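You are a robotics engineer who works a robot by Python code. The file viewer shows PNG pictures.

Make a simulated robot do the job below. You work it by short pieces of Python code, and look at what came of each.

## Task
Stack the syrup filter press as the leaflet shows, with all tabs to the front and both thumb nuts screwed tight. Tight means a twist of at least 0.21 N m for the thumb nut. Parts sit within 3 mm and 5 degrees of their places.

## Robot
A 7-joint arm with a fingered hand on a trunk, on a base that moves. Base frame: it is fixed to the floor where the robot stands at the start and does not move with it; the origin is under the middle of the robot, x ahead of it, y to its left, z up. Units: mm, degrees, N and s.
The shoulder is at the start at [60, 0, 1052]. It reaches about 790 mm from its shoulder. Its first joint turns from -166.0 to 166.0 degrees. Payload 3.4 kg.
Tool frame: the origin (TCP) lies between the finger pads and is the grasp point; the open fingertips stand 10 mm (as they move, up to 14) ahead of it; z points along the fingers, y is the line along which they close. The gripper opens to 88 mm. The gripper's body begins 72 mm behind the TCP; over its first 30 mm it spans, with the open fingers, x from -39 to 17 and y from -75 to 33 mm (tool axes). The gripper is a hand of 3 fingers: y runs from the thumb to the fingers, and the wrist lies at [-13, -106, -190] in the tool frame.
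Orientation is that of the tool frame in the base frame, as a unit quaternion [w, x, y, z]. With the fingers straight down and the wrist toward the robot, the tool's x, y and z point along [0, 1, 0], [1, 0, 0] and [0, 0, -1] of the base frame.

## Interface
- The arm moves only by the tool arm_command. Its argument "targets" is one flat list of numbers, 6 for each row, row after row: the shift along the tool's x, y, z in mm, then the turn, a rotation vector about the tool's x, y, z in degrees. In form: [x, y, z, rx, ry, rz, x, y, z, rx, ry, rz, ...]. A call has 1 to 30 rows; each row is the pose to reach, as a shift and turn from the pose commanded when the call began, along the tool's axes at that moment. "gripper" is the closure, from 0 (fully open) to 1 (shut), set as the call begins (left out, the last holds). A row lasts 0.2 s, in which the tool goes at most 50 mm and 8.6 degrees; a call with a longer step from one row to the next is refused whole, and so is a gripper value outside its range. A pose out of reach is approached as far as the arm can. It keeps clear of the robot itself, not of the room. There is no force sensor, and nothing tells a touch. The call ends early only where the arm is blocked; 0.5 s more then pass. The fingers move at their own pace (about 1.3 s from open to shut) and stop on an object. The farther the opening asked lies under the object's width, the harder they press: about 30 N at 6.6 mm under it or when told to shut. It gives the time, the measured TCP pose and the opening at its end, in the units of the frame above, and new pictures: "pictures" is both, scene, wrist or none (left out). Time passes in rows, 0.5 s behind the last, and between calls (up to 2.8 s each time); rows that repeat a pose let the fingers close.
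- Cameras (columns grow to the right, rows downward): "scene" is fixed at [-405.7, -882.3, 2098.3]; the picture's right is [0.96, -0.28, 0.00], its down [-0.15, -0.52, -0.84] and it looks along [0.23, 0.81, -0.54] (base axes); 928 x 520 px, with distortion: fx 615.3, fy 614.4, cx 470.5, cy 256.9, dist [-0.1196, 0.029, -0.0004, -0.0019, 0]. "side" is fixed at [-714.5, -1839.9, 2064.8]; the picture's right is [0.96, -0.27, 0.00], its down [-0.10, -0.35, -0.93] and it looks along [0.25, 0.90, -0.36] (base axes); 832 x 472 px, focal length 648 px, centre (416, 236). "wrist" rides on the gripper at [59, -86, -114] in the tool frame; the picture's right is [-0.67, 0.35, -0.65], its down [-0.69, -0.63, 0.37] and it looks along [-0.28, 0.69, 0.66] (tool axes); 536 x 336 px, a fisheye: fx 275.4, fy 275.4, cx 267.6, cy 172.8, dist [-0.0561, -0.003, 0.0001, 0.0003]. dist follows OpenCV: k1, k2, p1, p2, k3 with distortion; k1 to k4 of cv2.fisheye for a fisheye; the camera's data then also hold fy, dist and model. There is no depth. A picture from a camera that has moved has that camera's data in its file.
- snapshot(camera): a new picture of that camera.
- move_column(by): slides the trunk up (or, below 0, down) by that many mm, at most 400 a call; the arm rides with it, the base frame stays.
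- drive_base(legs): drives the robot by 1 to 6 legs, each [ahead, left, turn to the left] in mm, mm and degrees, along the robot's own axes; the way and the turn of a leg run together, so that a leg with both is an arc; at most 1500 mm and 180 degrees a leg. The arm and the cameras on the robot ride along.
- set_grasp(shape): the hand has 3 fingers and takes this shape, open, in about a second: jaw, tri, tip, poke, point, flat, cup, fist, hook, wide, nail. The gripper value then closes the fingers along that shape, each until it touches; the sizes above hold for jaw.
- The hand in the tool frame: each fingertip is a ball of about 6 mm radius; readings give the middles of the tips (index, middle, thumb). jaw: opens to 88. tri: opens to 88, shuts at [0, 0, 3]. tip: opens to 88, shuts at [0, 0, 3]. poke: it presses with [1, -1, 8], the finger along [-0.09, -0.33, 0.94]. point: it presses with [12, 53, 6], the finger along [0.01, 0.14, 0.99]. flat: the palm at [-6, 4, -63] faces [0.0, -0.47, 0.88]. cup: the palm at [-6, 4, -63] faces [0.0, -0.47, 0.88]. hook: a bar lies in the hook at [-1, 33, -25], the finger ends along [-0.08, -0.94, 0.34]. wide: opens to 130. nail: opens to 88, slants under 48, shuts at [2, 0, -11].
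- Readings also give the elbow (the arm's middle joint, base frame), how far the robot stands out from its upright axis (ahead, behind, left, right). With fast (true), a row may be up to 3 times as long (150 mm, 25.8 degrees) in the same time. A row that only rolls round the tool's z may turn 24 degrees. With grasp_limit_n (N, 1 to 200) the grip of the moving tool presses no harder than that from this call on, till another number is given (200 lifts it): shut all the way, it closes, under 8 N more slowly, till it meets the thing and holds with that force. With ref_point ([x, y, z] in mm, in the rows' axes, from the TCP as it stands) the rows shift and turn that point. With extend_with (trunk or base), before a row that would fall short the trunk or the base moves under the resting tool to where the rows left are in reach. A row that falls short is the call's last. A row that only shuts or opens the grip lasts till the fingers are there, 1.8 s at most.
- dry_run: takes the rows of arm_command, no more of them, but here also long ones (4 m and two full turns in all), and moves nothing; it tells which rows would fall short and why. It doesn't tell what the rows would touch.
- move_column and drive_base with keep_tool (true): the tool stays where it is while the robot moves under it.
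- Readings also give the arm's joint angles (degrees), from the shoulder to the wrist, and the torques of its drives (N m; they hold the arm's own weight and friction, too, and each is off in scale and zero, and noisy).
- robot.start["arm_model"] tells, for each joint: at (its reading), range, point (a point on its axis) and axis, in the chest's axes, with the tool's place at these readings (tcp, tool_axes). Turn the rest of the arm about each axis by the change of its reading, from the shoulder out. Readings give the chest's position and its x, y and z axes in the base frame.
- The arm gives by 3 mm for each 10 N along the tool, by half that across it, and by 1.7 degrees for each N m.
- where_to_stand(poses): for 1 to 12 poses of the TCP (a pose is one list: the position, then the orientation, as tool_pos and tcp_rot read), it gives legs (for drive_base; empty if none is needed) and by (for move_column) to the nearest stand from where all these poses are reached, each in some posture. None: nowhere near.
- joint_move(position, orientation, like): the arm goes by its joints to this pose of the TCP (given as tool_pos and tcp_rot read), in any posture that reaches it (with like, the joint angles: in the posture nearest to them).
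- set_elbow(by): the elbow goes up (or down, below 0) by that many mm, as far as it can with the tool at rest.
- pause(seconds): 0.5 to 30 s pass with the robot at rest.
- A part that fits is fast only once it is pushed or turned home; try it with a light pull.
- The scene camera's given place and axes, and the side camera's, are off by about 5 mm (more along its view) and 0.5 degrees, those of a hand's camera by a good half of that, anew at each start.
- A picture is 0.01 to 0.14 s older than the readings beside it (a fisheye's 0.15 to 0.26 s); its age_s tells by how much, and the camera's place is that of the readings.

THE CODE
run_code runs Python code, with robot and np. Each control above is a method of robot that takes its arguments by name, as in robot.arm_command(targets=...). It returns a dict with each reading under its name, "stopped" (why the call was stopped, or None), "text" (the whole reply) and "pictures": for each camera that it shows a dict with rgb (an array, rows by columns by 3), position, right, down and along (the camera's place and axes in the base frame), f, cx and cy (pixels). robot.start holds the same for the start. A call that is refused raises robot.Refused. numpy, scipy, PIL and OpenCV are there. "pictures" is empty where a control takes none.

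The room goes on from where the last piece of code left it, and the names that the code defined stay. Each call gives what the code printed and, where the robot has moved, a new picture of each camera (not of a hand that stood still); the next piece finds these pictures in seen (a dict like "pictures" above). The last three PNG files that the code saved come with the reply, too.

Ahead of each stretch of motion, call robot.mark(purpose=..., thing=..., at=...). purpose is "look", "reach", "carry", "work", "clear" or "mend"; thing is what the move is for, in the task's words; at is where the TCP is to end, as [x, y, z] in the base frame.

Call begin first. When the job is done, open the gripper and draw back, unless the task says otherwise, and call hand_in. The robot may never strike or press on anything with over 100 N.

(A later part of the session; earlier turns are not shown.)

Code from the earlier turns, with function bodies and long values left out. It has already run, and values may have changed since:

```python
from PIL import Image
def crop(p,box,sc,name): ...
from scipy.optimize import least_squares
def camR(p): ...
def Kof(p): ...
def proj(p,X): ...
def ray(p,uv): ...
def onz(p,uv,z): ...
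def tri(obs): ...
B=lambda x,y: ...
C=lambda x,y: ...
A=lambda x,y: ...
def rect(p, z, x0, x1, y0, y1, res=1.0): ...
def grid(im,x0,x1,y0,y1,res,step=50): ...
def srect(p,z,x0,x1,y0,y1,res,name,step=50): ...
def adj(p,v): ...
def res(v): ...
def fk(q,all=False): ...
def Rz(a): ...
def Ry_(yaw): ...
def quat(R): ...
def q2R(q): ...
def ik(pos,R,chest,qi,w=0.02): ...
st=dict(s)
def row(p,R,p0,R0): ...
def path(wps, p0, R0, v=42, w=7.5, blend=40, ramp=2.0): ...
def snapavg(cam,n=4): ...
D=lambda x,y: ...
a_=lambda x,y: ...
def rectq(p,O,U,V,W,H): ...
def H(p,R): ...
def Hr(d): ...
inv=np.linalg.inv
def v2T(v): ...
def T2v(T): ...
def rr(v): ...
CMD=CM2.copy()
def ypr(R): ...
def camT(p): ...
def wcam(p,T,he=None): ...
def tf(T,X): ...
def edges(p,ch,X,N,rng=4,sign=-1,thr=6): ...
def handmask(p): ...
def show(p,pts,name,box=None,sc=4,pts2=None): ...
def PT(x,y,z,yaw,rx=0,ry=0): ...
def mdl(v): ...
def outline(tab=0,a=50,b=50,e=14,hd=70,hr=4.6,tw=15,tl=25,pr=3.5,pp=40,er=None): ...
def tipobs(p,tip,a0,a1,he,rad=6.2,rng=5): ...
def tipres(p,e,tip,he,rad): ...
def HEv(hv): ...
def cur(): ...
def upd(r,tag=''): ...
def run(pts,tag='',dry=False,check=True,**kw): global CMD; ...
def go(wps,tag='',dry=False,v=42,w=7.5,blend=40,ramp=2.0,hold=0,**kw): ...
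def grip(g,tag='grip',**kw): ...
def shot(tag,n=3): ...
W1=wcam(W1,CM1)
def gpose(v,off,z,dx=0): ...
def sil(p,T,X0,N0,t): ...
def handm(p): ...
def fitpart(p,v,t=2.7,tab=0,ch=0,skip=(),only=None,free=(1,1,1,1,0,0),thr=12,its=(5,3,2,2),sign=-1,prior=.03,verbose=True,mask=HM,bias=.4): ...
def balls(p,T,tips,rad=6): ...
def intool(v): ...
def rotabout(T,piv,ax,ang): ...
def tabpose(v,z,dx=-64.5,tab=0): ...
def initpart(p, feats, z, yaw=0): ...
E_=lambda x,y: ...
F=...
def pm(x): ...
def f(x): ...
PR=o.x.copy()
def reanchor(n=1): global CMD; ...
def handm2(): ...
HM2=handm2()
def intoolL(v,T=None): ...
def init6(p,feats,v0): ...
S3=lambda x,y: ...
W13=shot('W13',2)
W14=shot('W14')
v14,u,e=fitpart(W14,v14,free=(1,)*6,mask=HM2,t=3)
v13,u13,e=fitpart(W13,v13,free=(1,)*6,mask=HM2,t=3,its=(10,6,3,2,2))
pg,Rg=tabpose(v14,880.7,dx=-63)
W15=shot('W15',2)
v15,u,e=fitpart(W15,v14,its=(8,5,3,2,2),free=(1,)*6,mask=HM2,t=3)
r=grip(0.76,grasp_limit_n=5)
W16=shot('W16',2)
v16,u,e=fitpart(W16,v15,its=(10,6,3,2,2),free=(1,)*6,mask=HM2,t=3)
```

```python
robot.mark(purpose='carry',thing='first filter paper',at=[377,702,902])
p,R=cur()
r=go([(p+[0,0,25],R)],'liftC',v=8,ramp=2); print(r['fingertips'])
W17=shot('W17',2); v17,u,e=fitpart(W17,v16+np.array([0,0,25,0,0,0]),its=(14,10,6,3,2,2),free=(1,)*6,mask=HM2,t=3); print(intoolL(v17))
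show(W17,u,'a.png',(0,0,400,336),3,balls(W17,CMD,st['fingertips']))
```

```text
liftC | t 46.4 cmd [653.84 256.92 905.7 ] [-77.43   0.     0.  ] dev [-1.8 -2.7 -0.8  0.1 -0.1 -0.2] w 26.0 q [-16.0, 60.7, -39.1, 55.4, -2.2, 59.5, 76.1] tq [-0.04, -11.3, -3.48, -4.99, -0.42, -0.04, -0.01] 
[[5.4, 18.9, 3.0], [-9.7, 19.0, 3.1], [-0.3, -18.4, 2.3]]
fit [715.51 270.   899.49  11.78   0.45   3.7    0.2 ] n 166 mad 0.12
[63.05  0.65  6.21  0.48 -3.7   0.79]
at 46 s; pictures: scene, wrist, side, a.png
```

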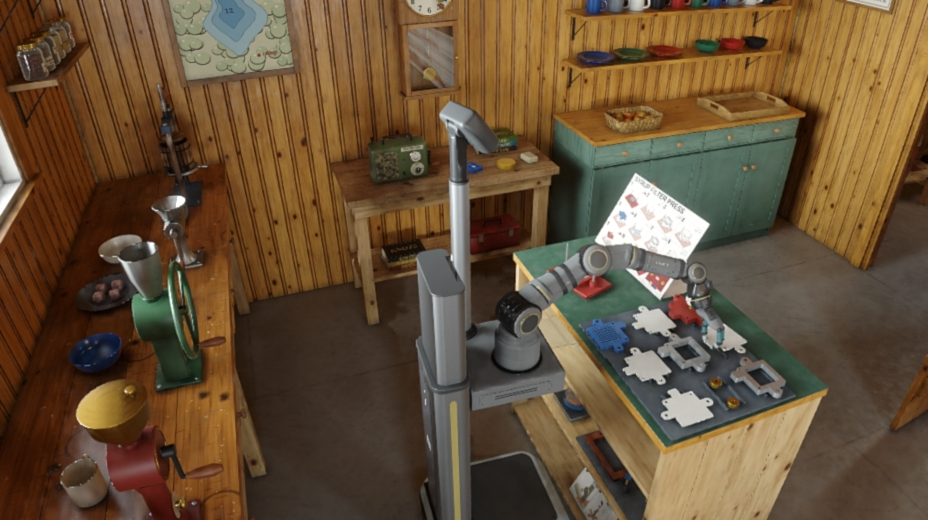

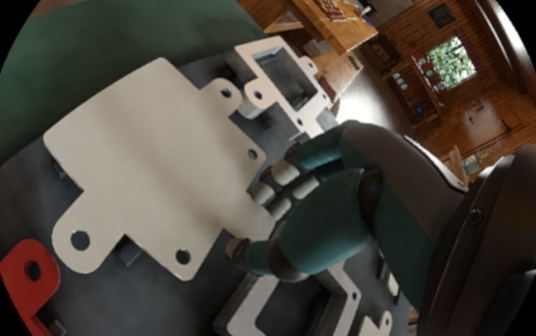

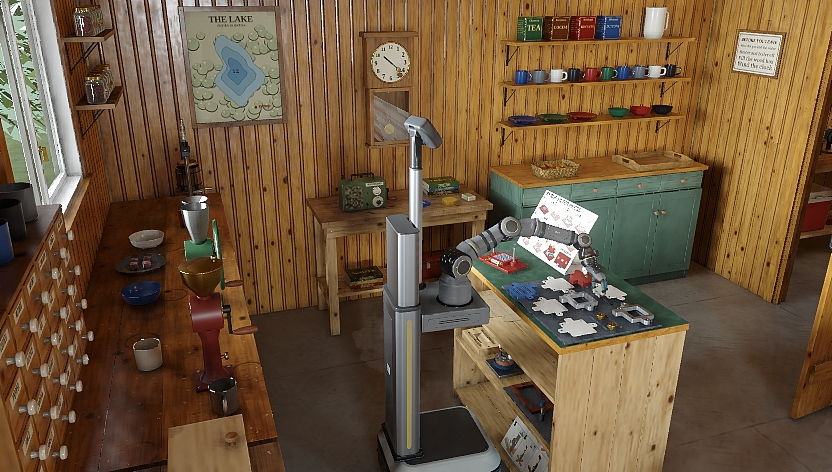

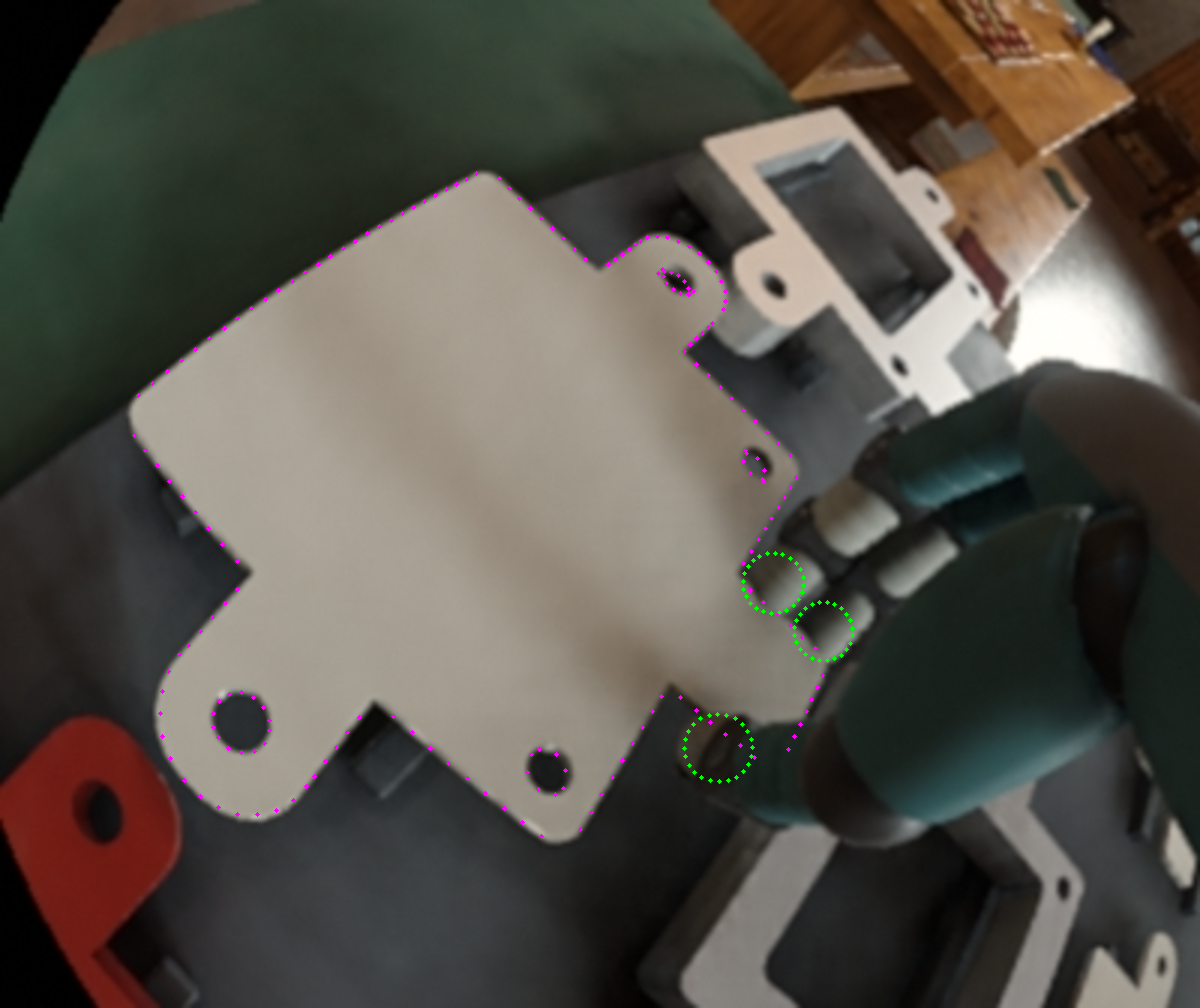

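```python
r=robot.pause(seconds=0.5); upd(r,'pause')
W18=shot('W18',2); v18,u,e=fitpart(W18,v17,its=(10,6,3,2,2),free=(1,)*6,mask=HM2,t=3); print(intoolL(v18))
```

```text
pause | t 46.9 cmd [653.84 256.92 905.7 ] [-77.43   0.     0.  ] dev [-1.7 -2.6 -0.7  0.1 -0.1 -0.2] w 26.0 q [-16.0, 60.7, -39.1, 55.4, -2.2, 59.5, 76.1] tq [-0.21, -10.66, -3.68, -4.78, -0.42, -0.14, 0.02] 
fit [715.51 270.   899.52  11.77   0.45   3.7    0.21] n 166 mad 0.12
[63.05  0.65  6.18  0.47 -3.69  0.8 ]
at 47 s; pictures: scene, wrist, side
```

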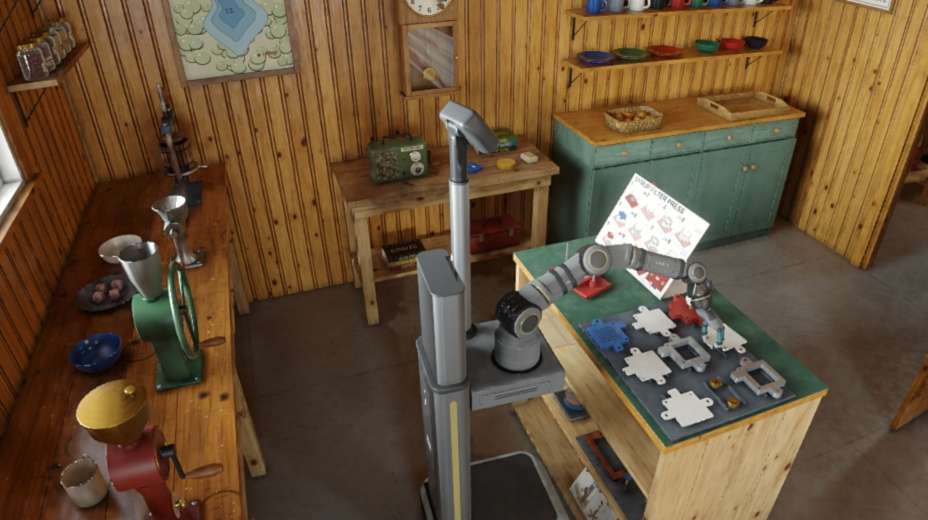

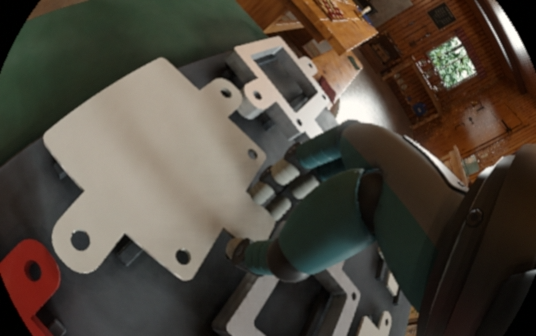

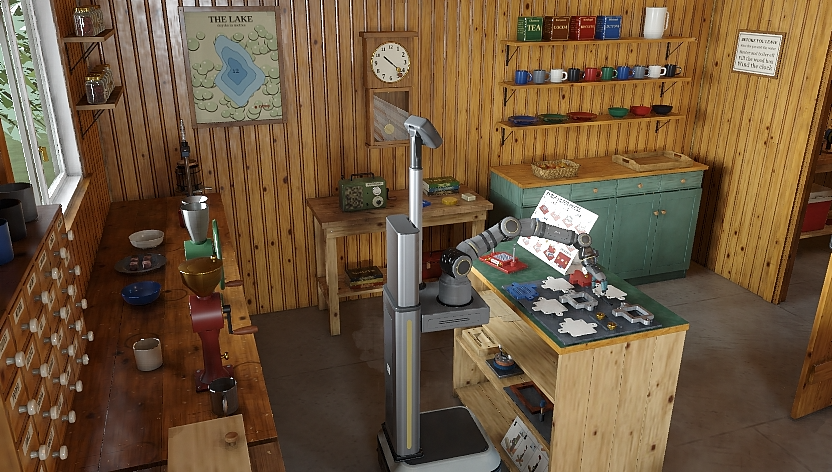

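```python
TG=inv(CMD)@PT(*v18)
def toolfor(Tp): T=Tp@inv(TG); return T[:3,3],T[:3,:3]
TPR=PT(*PR[:4])
def onpress(dx,dy,dz,yaw=0,rx=0,ry=0): return TPR@PT(dx,dy,dz,yaw,rx,ry)
def T2p(T):
    yaw=np.degrees(np.arctan2(T[1,0],T[0,0])); 
    o=least_squares(lambda x:(PT(0,0,0,*x)[:3,:3]-T[:3,:3]).ravel(),[yaw,0,0]); return np.r_[T[:3,3],o.x]
r=go([toolfor(PT(700,280,975,12)),toolfor(PT(490,545,1010,17)),toolfor(onpress(-32,0,103))],'toPress',v=36,blend=60,ramp=3)
W19=shot('W19'); v19,u,e=fitpart(W19,T2p(CMD@TG),its=(10,6,3,2,2),free=(1,)*6,mask=HM2,t=3); print(intoolL(v19))
show(W19,u,'a.png',(0,0,400,336),3,proj(W19,tf(TPR,[[0,68,85.5],[0,-68,85.5],[0,68,-4],[0,-68,-4],[50,50,0],[-50,50,0]])))
```

```text
toPress | t 51.7 cmd [ 347.21  691.16 1001.84] [-69.08  -0.5    3.69] dev [-1.2 -2.8 -0.5  0.2 -0.3 -0.2] w 26.0 q [-91.7, 32.0, -39.5, 84.2, -13.1, 88.7, 126.4] tq [0.14, -7.81, -2.57, -5.21, -0.58, 0.18, 0.03] 
fit [406.66 713.3  994.64  20.13   0.12   4.7    0.28] n 166 mad 0.13
[62.84  0.49 11.27  0.63 -8.39  0.79]
at 52 s; pictures: scene, wrist, side, a.png
```

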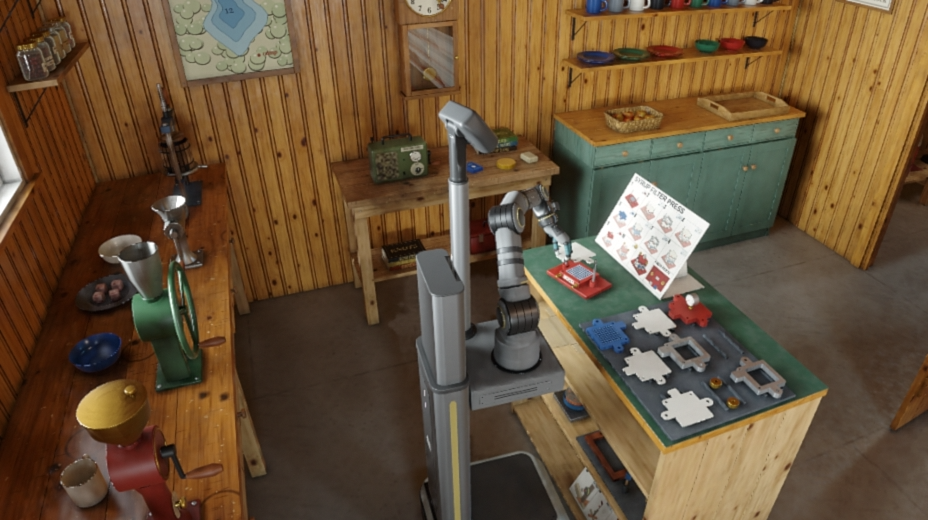

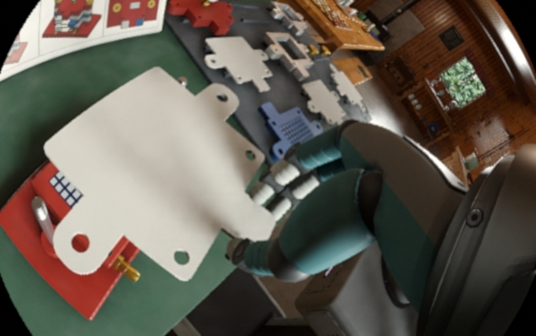

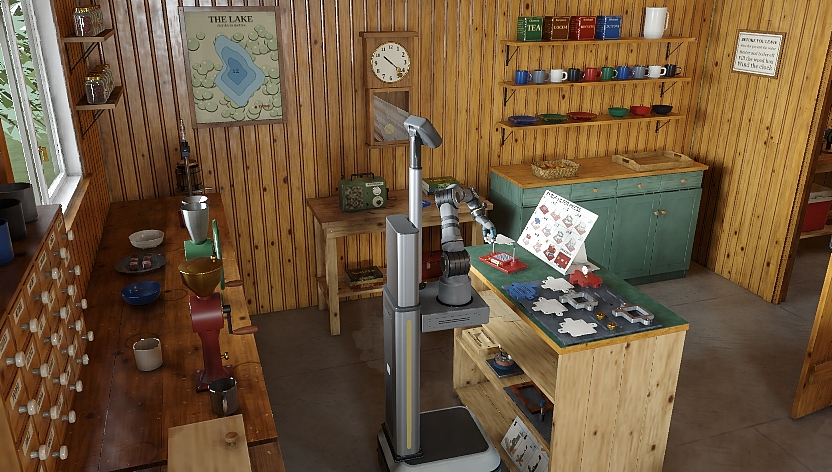

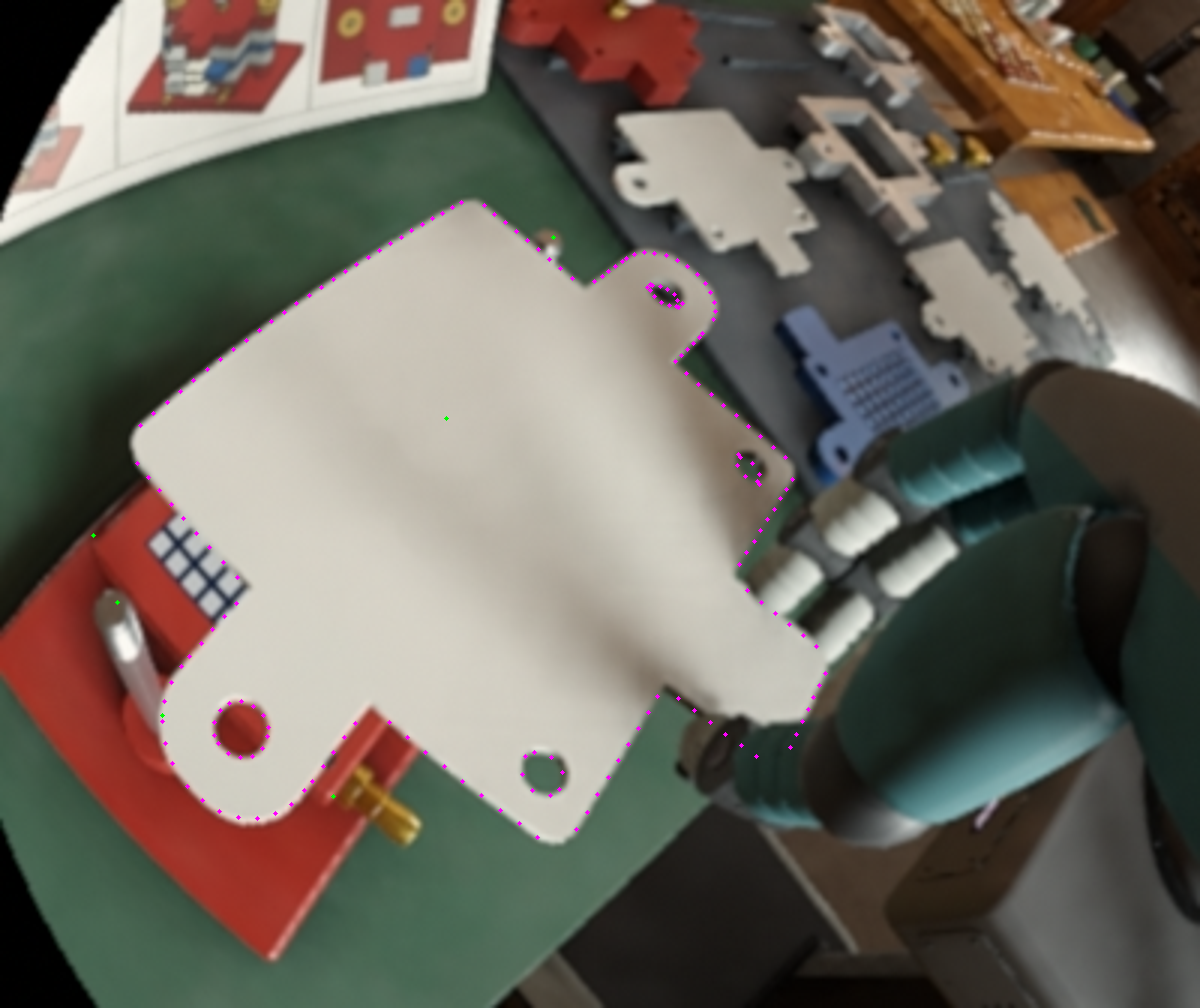

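```python
crop(W19,(0,150,150,330),6,'a.png'); crop(W19,(160,60,240,120),12,'b.png')
def pedges(g):
    # g: dict of geometry -> points, normals, tangents, groups
    P=[];N=[];G=[]
    def line(p,q,n,nm,k=14):
        for t in np.linspace(.06,.94,k): P.append(np.array(p,float)*(1-t)+np.array(q,float)*t);N.append(n);G.append(nm)
    xb,xf,yb,zb,zt,gg,gx=g['xb'],g['xf'],g['yb'],g['zb'],g['zt'],g['g'],g['gx']
    line((xf,yb,zb),(xb,yb,zb),(0,1,0),'plL',24); line((xf,-yb,zb),(xb,-yb,zb),(0,-1,0),'plR',24)
    line((xb,52,zb),(xb,yb,zb),(1,0,0),'plBL'); line((xb,-52,zb),(xb,-yb,zb),(1,0,0),'plBR')
    for k in range(1,9):
        c=-gg+2*gg*k/9
    return np.array(P),np.array(N,float),np.array(G)
```

```text
at 52 s; pictures: a.png, b.png
```

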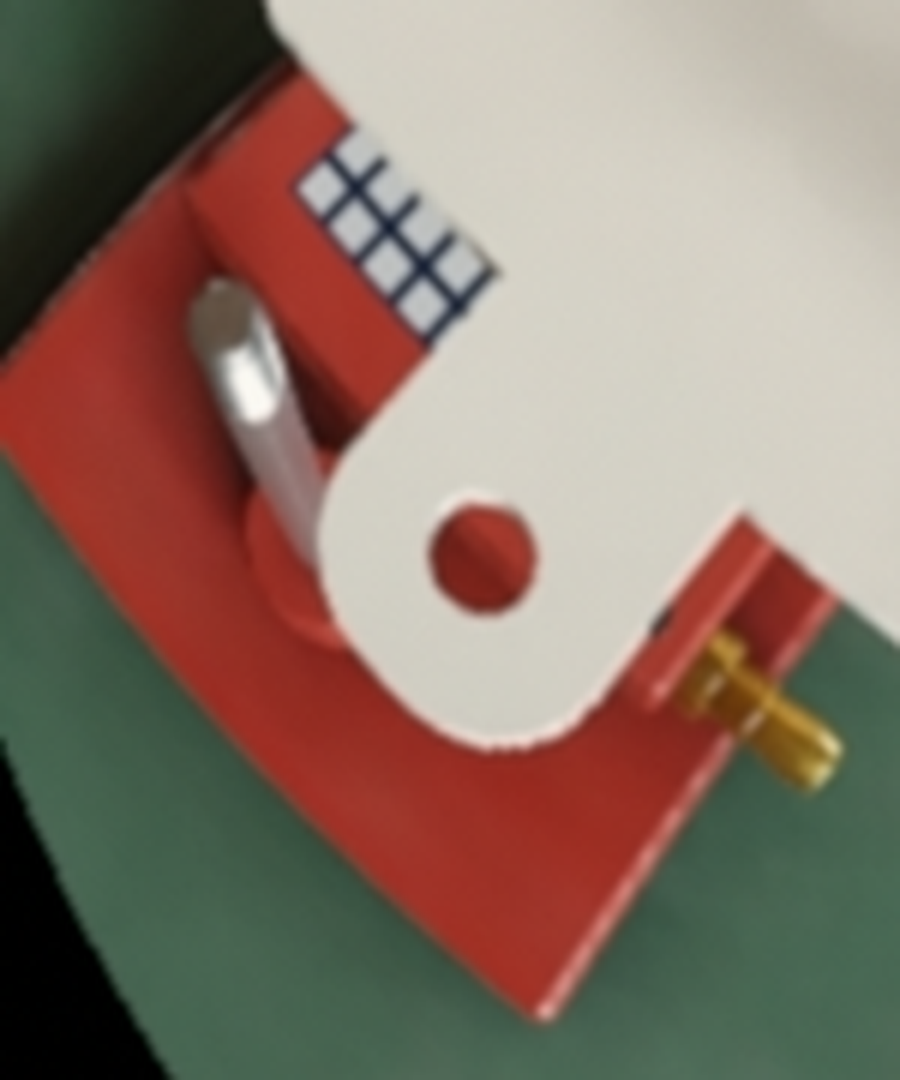

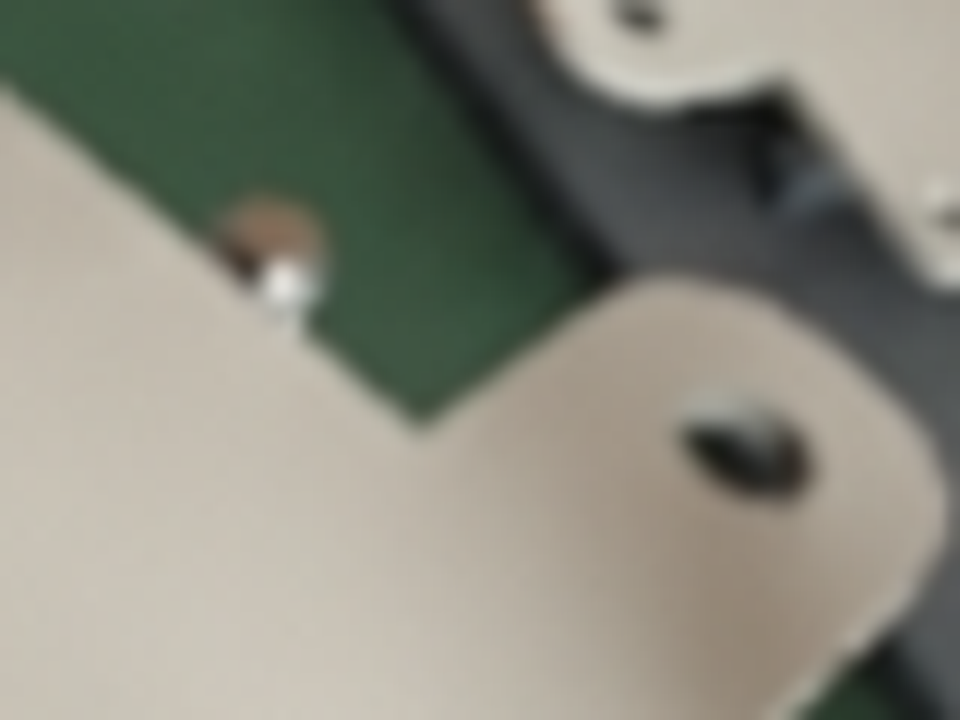

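```python
Z=lambda x,y,b,s_:(b[0]+(x+.5)/s_-.5,b[1]+(y+.5)/s_-.5)
a6=lambda x,y:Z(x,y,(0,150),6)
F19={'tL':a6(222,317),'tR':Z(277,232,(160,60),12),'gBL':a6(292,187),'g11':a6(357,187),'g31':a6(424,269),'g21':a6(390,228),'plFL':a6(546,1016),'cFL':a6(652,697)}
F1=dict(F); F1.pop('cBR'); F1.update({'plFL':E_(76,468),'plBL':E_(444,97),'plBR':E_(1040,657),'plFR':E_(806,1078)})
def pm(g):
    gg,gx,gz,zf,zt,xb,xf,yb,zb=g; c=2*gg/9
    return {'pL':(-41,41,0),'pR':(-41,-41,0),'gBL':(gx+gg,gg,gz),'gBR':(gx+gg,-gg,gz),'gFL':(gx-gg,gg,gz),'gFR':(gx-gg,-gg,gz),'g11':(gx+gg-c,gg-c,gz),'g21':(gx+gg-2*c,gg-c,gz),'g31':(gx+gg-3*c,gg-c,gz),'fL':(0,68.05,zf),'fR':(0,-68.05,zf),'tL':(0,68.05,zt),'tR':(0,-68.05,zt),'cFL':(-49.3,49.3,0),'cFR':(-49.3,-49.3,0),'plFL':(xf,yb,zb),'plFR':(xf,-yb,zb),'plBL':(xb,yb,zb),'plBR':(xb,-yb,zb)}
g0=np.array([35.6,2,0,-4,85.5,62,-62,97,-22])
def f(x):
    m=pm(x[12:]); return np.concatenate([(proj(W1,tf(PT(*x[:6]),m[k]))[0]-F1[k]) for k in F1]+[(proj(W19,tf(PT(*x[6:12]),m[k]))[0]-F19[k]) for k in F19]+[x[4:6]*2,x[10:12]*2,[x[14]*.5]])
o=least_squares(f,np.r_[PR[:4],0,0,PR[:4],0,0,g0],loss='soft_l1',f_scale=.5); print(o.x[:12].reshape(2,6),o.x[12:],dict(zip(list(F1)+[k+'_' for k in F19],np.round(o.fun[:-5].reshape(-1,2),1).tolist())))
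PG=o.x[12:].copy(); PV=o.x[6:12].copy()
def tips2(p,uL,uR,v0):
    o=least_squares(lambda x:np.r_[proj(p,tf(PT(*x),[0,68.05,PG[4]]))[0]-uL,proj(p,tf(PT(*x),[0,-68.05,PG[4]]))[0]-uR],v0[:4]); return o.x
print(tips2(W19,F19['tL'],F19['tR'],PV), tips2(W1,F1['tL'],F1['tR'],PV))
print(tf(PT(*PV),[[0,68.05,PG[4]],[0,-68.05,PG[4]]]))
```

```text
[[436.53 724.12 894.77  20.42  -0.    -0.17]
 [435.94 725.7  893.15  20.26  -0.02   0.23]] [ 35.91   2.17   0.08  -2.58  88.97  62.11 -61.71  98.84 -21.08] {'pL': [-0.1, 0.1], 'pR': [-0.4, -0.2], 'gBL': [0.8, 0.5], 'gBR': [-0.6, -1.4], 'gFL': [-0.5, 1.2], 'gFR': [-1.3, 0.3], 'fL': [0.2, -0.6], 'fR': [-1.0, -0.8], 'tL': [-0.1, -0.2], 'tR': [1.6, 0.1], 'cFL': [0.1, -0.1], 'cFR': [0.2, 0.1], 'plFL': [0.3, 0.1], 'plBL': [0.4, 0.5], 'plBR': [-0.7, -0.2], 'plFR': [2.3, 0.6], 'tL_': [0.1, 0.2], 'tR_': [-0.2, 0.3], 'gBL_': [-0.4, -0.4], 'g11_': [-0.0, 0.1], 'g31_': [0.1, -0.5], 'g21_': [0.0, -0.2], 'plFL_': [-0.3, 0.4], 'cFL_': [0.9, -0.0]}
[436.21 725.87 893.58  20.28] [436.89 724.5  892.94  20.06]
[[412.69 789.69 982.09]
 [459.82 662.01 982.14]]
at 52 s; pictures: none, as the robot has not moved
```

```python
TG=inv(CMD)@PT(*v19); ZT=PG[4]
TPR=PT(436.1,725.8,982.1-ZT,20.27)
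r=go([toolfor(onpress(-8,0,ZT+10,0,0,-0.5)),toolfor(onpress(0,0,ZT+7,0,0,-0.8))],'align',v=14,w=3,blend=8,ramp=1.5)
W20=shot('W20'); v20,u,e=fitpart(W20,T2p(CMD@TG),its=(10,6,3,2,2),free=(1,)*6,mask=HM2,t=3); print(intoolL(v20),'rel press',T2p(inv(TPR)@PT(*v20)))
def circ(c,r,n=24,T=None):
    a=np.linspace(0,2*np.pi,n,endpoint=False); X=np.array(c)+r*np.c_[np.cos(a),np.sin(a),0*a]; return X if T is None else tf(T,X)
def holeview(p,v,t,name):
    ims=[]
    for sg in(1,-1):
        c=proj(p,tf(PT(*v),[0,sg*68.05,0]))[0]; h=24 if sg>0 else 16; b=(int(c[0]-h),int(c[1]-h),int(c[0]-h)+2*h,int(c[1]-h)+2*h)
        show(p,proj(p,circ([0,sg*68.05,ZT],2.6,12,TPR)),'t.png',b,576/(2*h),proj(p,circ([0,sg*68.05,0],4.65,16,PT(*v)))); ims.append(np.array(Image.open('t.png'))); print('box',b,576/(2*h))
    Image.fromarray(np.hstack(ims)).save(name)
m=pm(PG)
show(W20,u,'a.png',(0,0,400,336),3,proj(W20,tf(TPR,[m[k] for k in('plFL','plBL','cFL','gBL')])))
holeview(W20,v20,3,'b.png')
```

```text
align | t 52.9 cmd [376.33 703.39 990.19] [-69.    -0.69   9.19] dev [-0.1 -1.3  0.  -0.1 -0.2 -0.4] w 26.0 q [-89.6, 36.3, -39.8, 81.3, -13.7, 84.0, 128.4] tq [0.1, -7.95, -2.82, -4.83, -0.52, 0.06, 0.02] 
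fit [436.14 725.78 988.41  20.31  -0.08  -0.26   0.26] n 167 mad 0.1
[62.76  0.51 11.96  0.56 -8.93  0.74] rel press [ 0.03 -0.03 95.27  0.04 -0.08 -0.26]
box (55, 218, 103, 266) 12.0
box (205, 81, 237, 113) 18.0
at 53 s; pictures: scene, wrist, side, a.png, t.png, b.png
```

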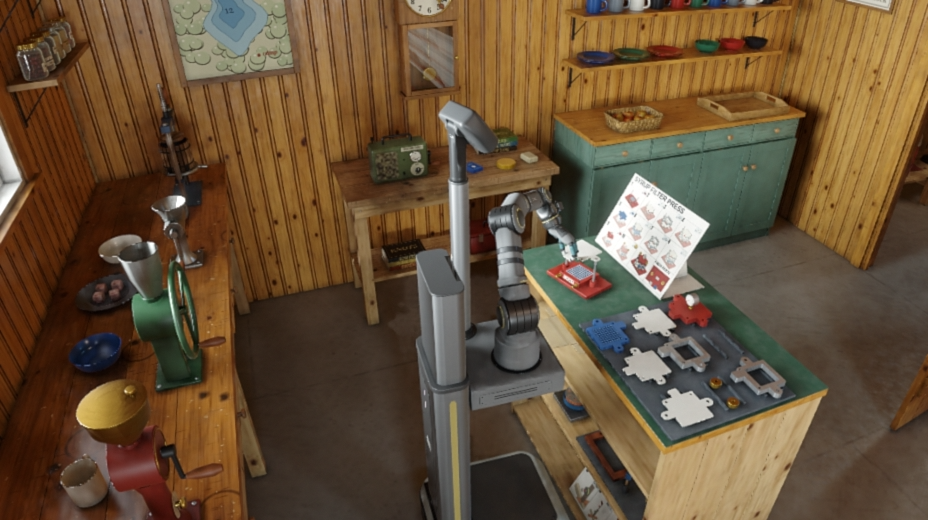

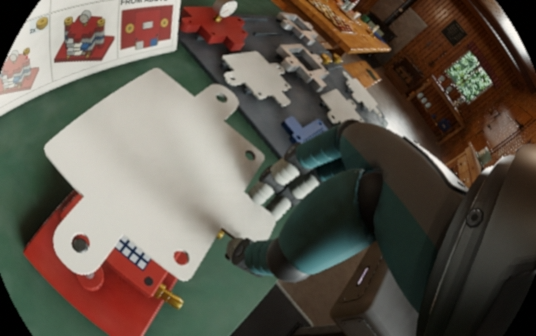

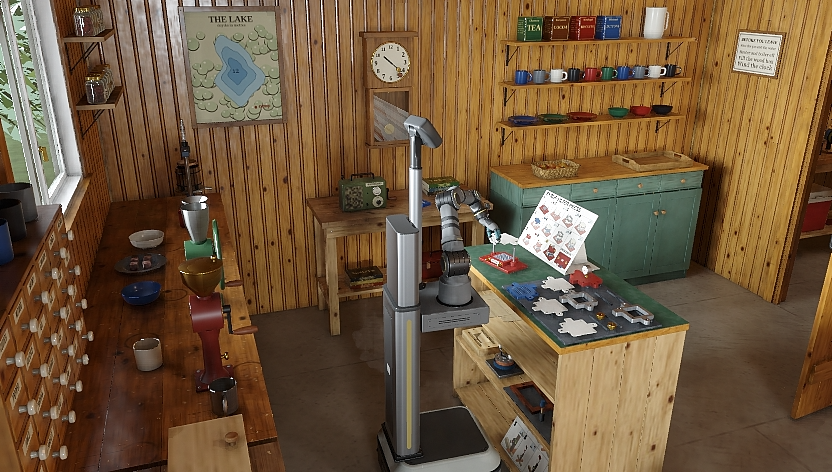

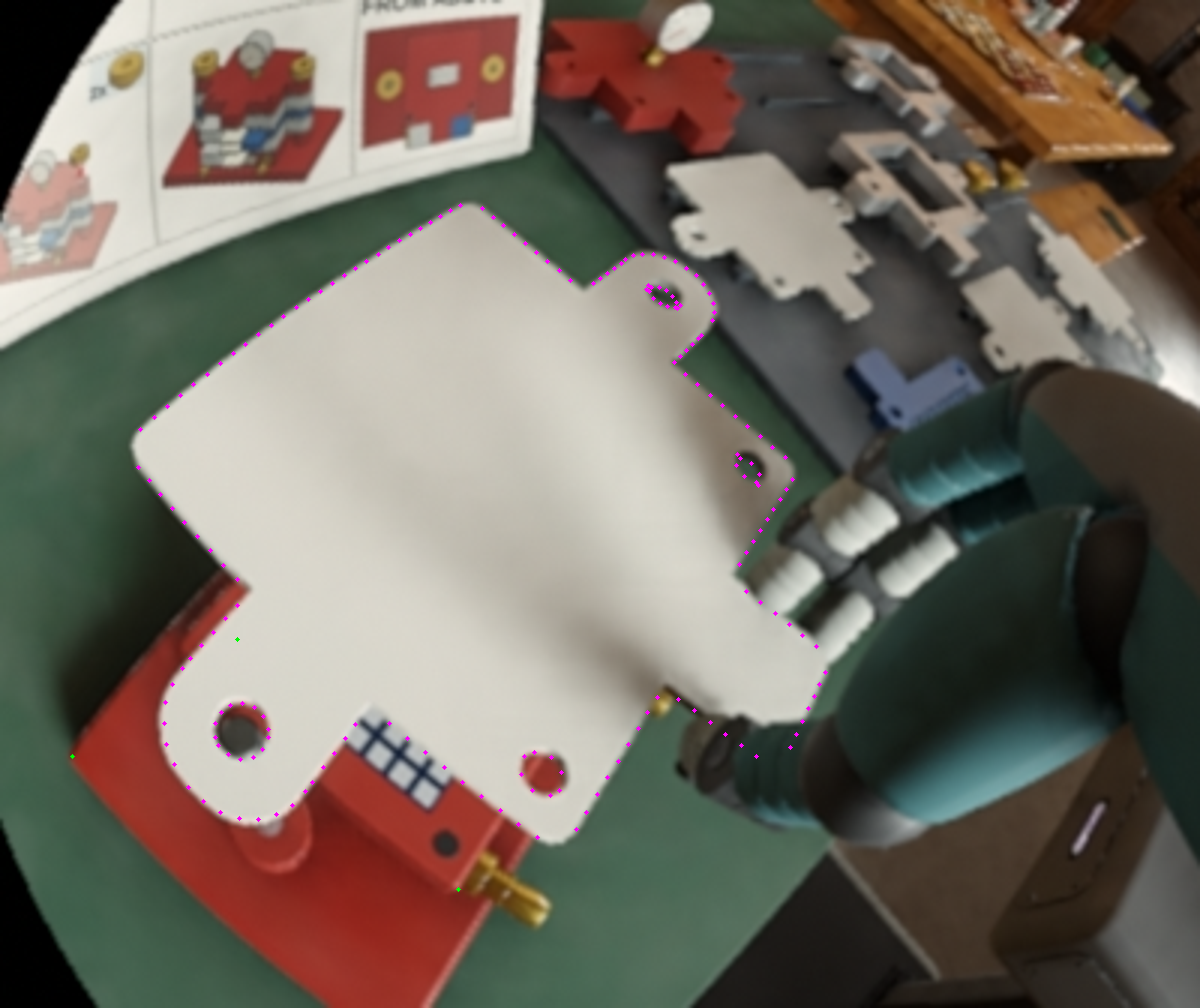

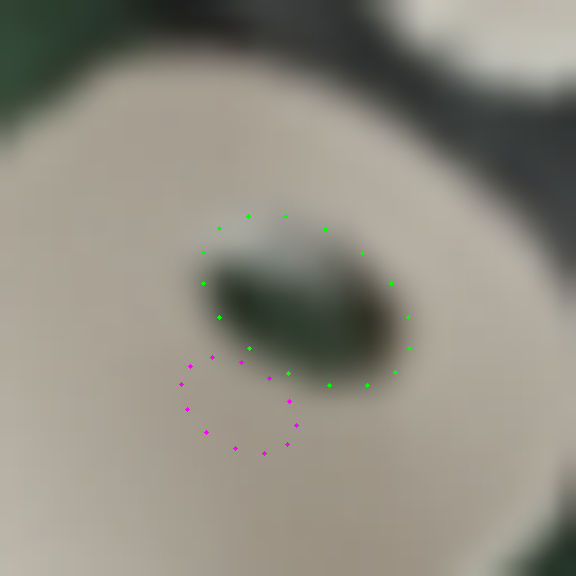

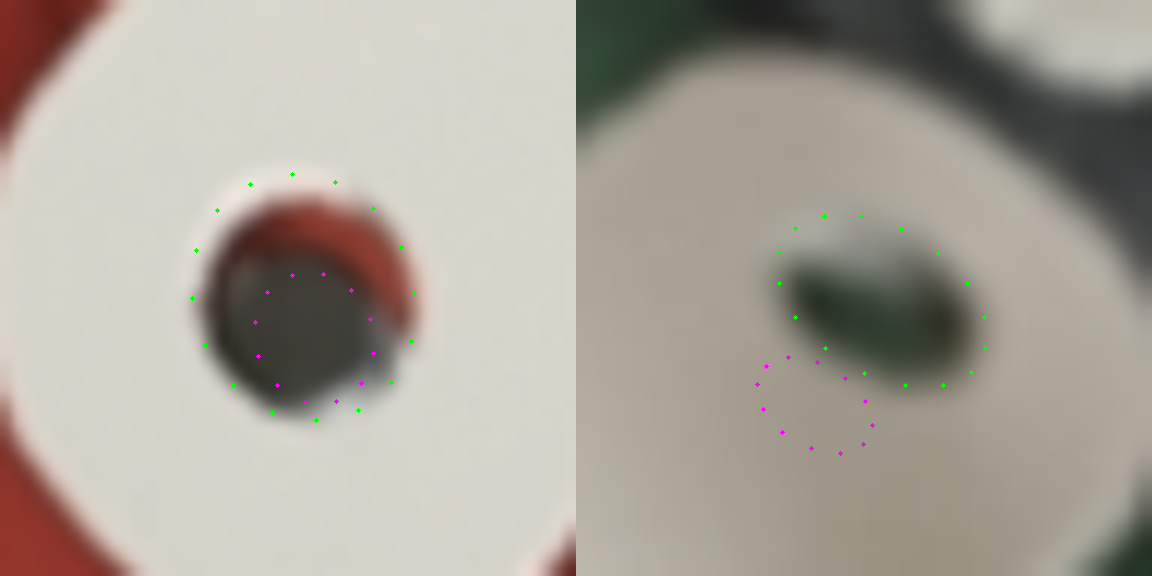

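```python
tipL=onz(W20,Z(300,328,(55,218),12),982.1)[0]; d=tipL-tf(TPR,[0,68.05,ZT])[0]; print(d)
TPR[:2,3]+=d[:2]; TG=inv(CMD)@PT(*v20)
r=go([toolfor(onpress(0,0,ZT+4)),toolfor(onpress(0,0,ZT-12))],'insert',v=4,blend=2,ramp=1.5)
W21=shot('W21'); v21,u,e=fitpart(W21,T2p(CMD@TG),its=(10,6,3,2,2),free=(1,)*6,mask=HM2,t=3); print(intoolL(v21),'rel press',T2p(inv(TPR)@PT(*v21)))
show(W21,u,'a.png',(0,0,400,336),3,proj(W21,tf(TPR,[[0,68.05,ZT],[0,-68.05,ZT]])))
```

```text
[0.6  0.34 0.  ]
insert | t 54.7 cmd [376.88 703.79 972.18] [-69.03  -0.61   8.92] dev [-0.2 -1.4  0.3 -0.1 -0.4 -0.3] w 27.1 q [-89.4, 37.7, -39.3, 82.6, -13.2, 81.8, 129.4] tq [0.23, -7.82, -2.61, -5.44, -0.46, -0.13, 0.05] 
fit [436.37 726.36 970.08  20.39  -0.37   0.52   0.13] n 152 mad 0.12
[62.53  0.19 11.95  0.2  -9.45  0.59] rel press [-0.23  0.32 76.94  0.12 -0.37  0.52]
at 55 s; pictures: scene, wrist, side, a.png
```

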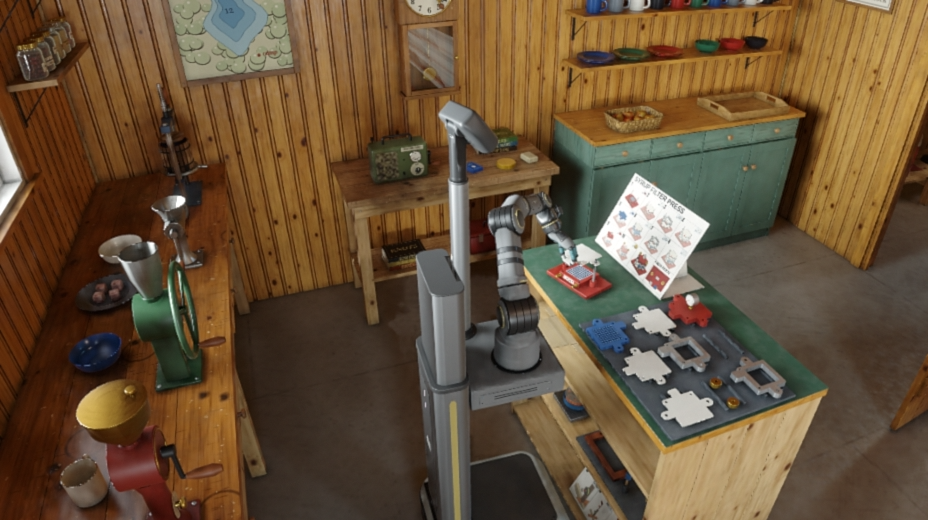

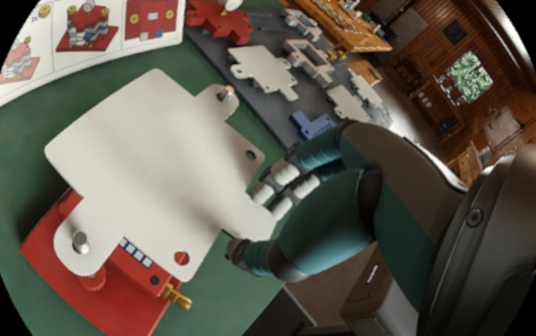

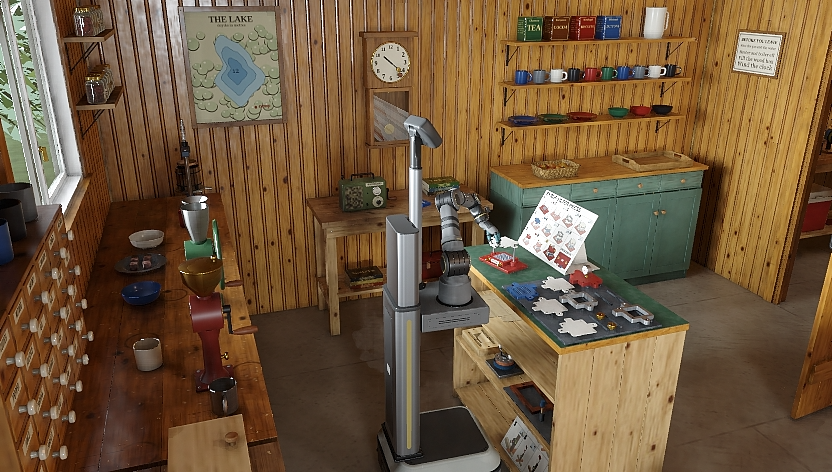

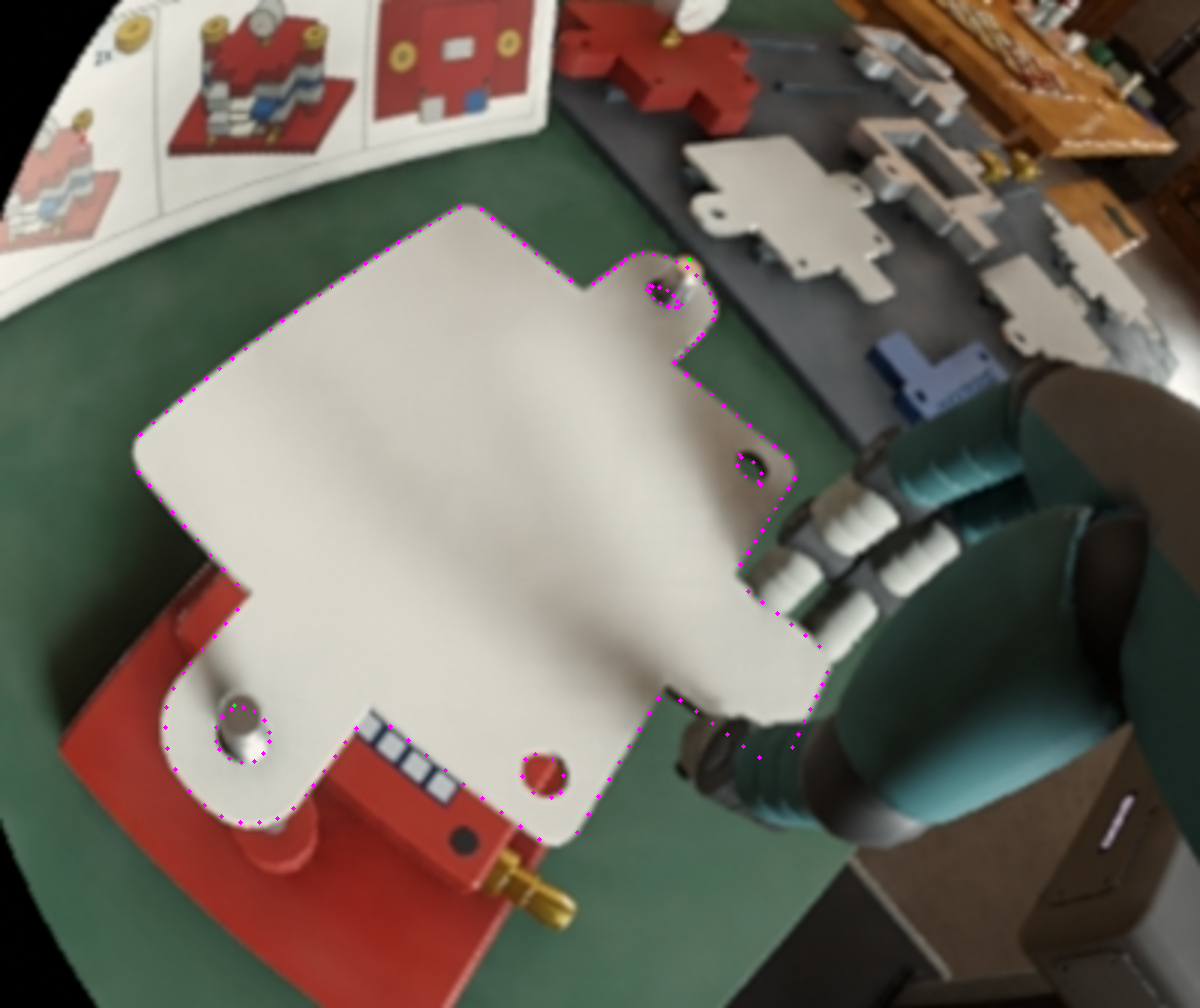

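```python
x=tips2(W21,S3(240,715),S3(689,266),T2p(TPR)); print(x,T2p(TPR))
m=pm(PG)
FF={'tL':S3(240,715),'tR':S3(689,266),'pL':S3(464,840),'plBL':S3(62,750),'cFL':S3(474,886)}
o=least_squares(lambda x:np.concatenate([proj(W21,tf(PT(*x),m[k]))[0]-FF[k] for k in FF]),T2p(TPR)[:4]); print(o.x,o.fun)
TG=inv(CMD)@PT(*v21)
TPR=PT(*o.x)
r=go([toolfor(onpress(0,0,7.5))],'lower',v=14,ramp=2)
W22=shot('W22'); v22,u,e=fitpart(W22,T2p(CMD@TG),its=(10,6,3,2,2),free=(1,)*6,mask=HM2,t=3); print(intoolL(v22),'rel press',T2p(inv(TPR)@PT(*v22)))
show(W22,u,'a.png',(0,0,400,336),3,proj(W22,tf(TPR,[m[k] for k in('tL','tR','pL','pR','plBL','plFL')])))
```

```text
[435.57 725.97 891.68  20.34] [436.7  726.14 893.13  20.27   0.     0.  ]
[435.55 725.86 891.59  20.67] [ 0.91  0.65 -0.37 -0.27 -0.42  0.08 -1.   -1.17  0.09  0.09]
lower | t 56.7 cmd [376.16 702.98 900.62] [-68.76  -0.25   9.45] dev [ 0.1  0.6 -0.1  0.2 -0.5 -0.1] w 27.1 q [-88.6, 43.7, -36.8, 87.3, -11.0, 71.7, 133.7] tq [-0.43, -8.32, -2.57, -5.08, -0.36, -0.05, 0.03] 
fit [434.58 724.31 911.04  19.91   1.54 -10.3    0.08] n 131 mad 0.12
[63.04  1.33 -0.07  1.55  0.87  1.48] rel press [ -1.46  -1.11  19.44  -0.76   1.54 -10.3 ]
at 57 s; pictures: scene, wrist, side, a.png
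```

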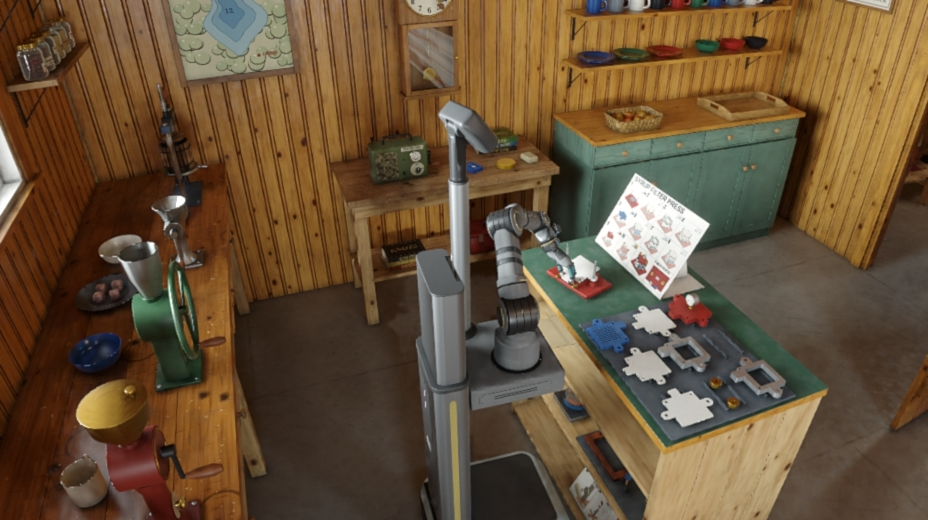

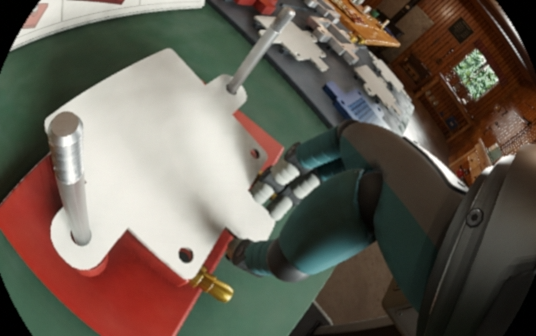

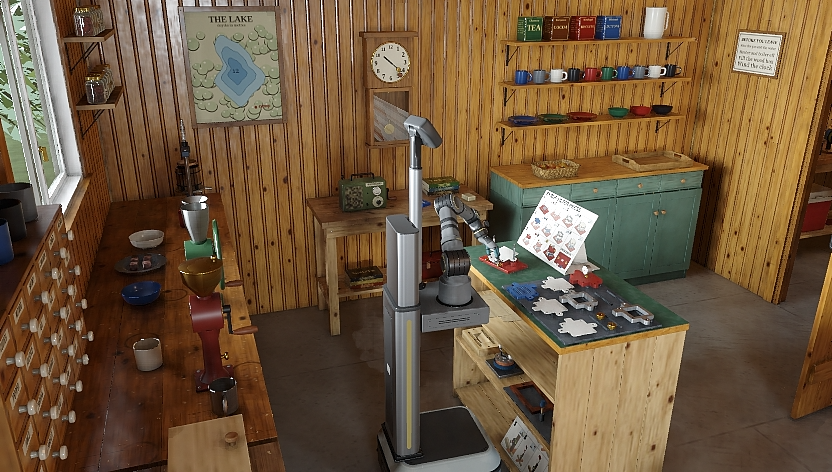

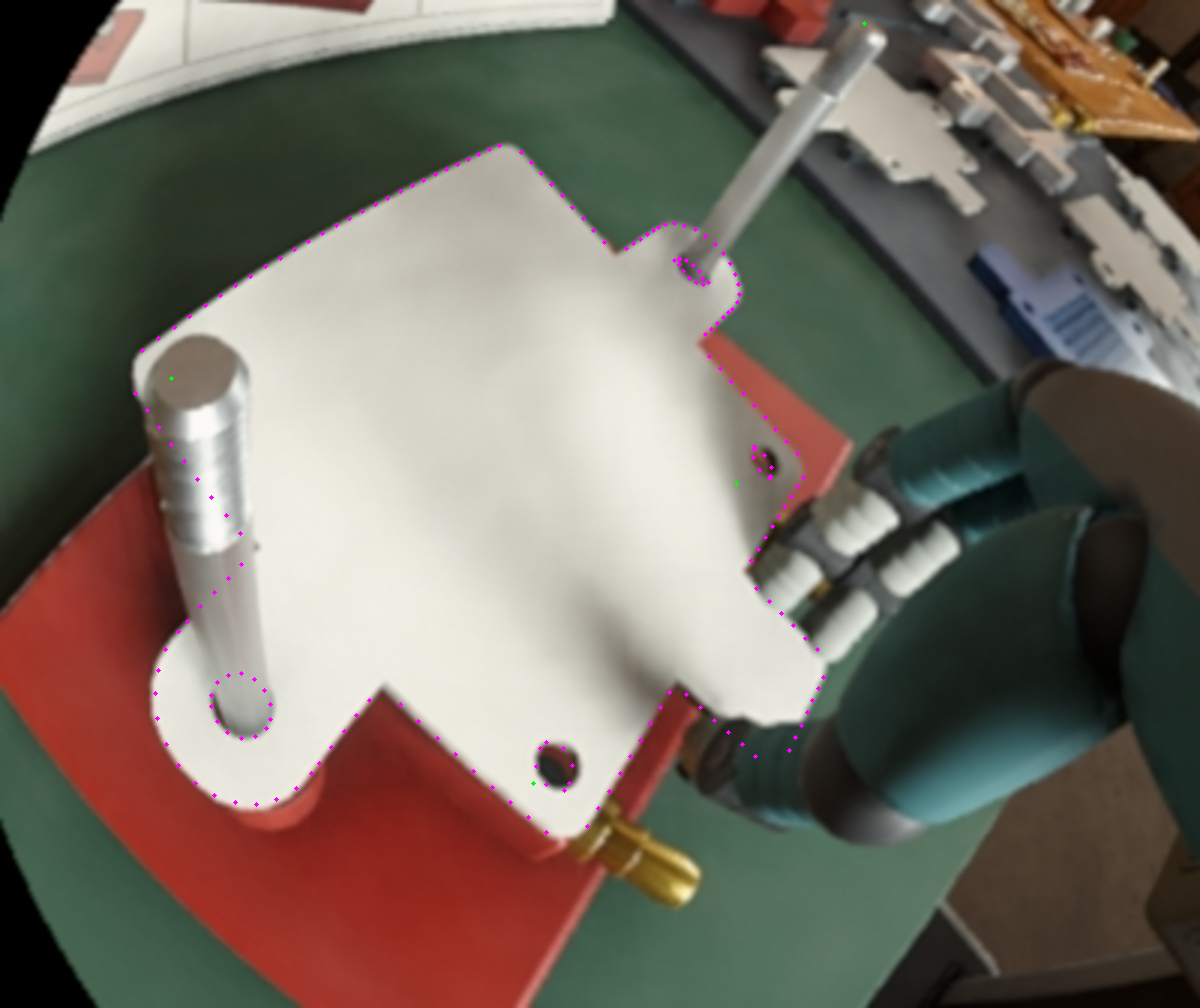

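```python
TG=inv(CMD)@PT(*v22)
TPR=PT(434.7,724.3,891.6,20.15)
r=go([toolfor(onpress(0,0,6))],'flatten',v=6,w=2.5,ramp=1.5)
W23=shot('W23'); v23,u,e=fitpart(W23,T2p(CMD@TG),its=(10,6,3,2,2),free=(1,)*6,mask=HM2,t=3); print(intoolL(v23),'rel press',T2p(inv(TPR)@PT(*v23)))
show(W23,u,'a.png',(0,0,400,336),3,proj(W23,tf(TPR,[m[k] for k in('tL','tR','pL','pR','plBL','plFL')])))
```

```text
flatten | t 58.2 cmd [375.61 702.31 898.47] [-68.35  -1.54  -0.89] dev [ 0.5 -1.7  1.2  0.2 -0.6 -0.4] w 26.4 q [-81.6, 48.2, -33.3, 77.5, -7.6, 81.8, 124.2] tq [0.1, -8.66, -2.54, -4.06, -0.26, 0.27, -0.01] 
fit [434.65 724.97 899.63  20.49  -0.08  -1.92   0.05] n 136 mad 0.14
[63.21  0.75 -2.12  1.45  2.79  1.17] rel press [ 0.18  0.64  8.03  0.34 -0.08 -1.92]
at 58 s; pictures: scene, wrist, side, a.png
```

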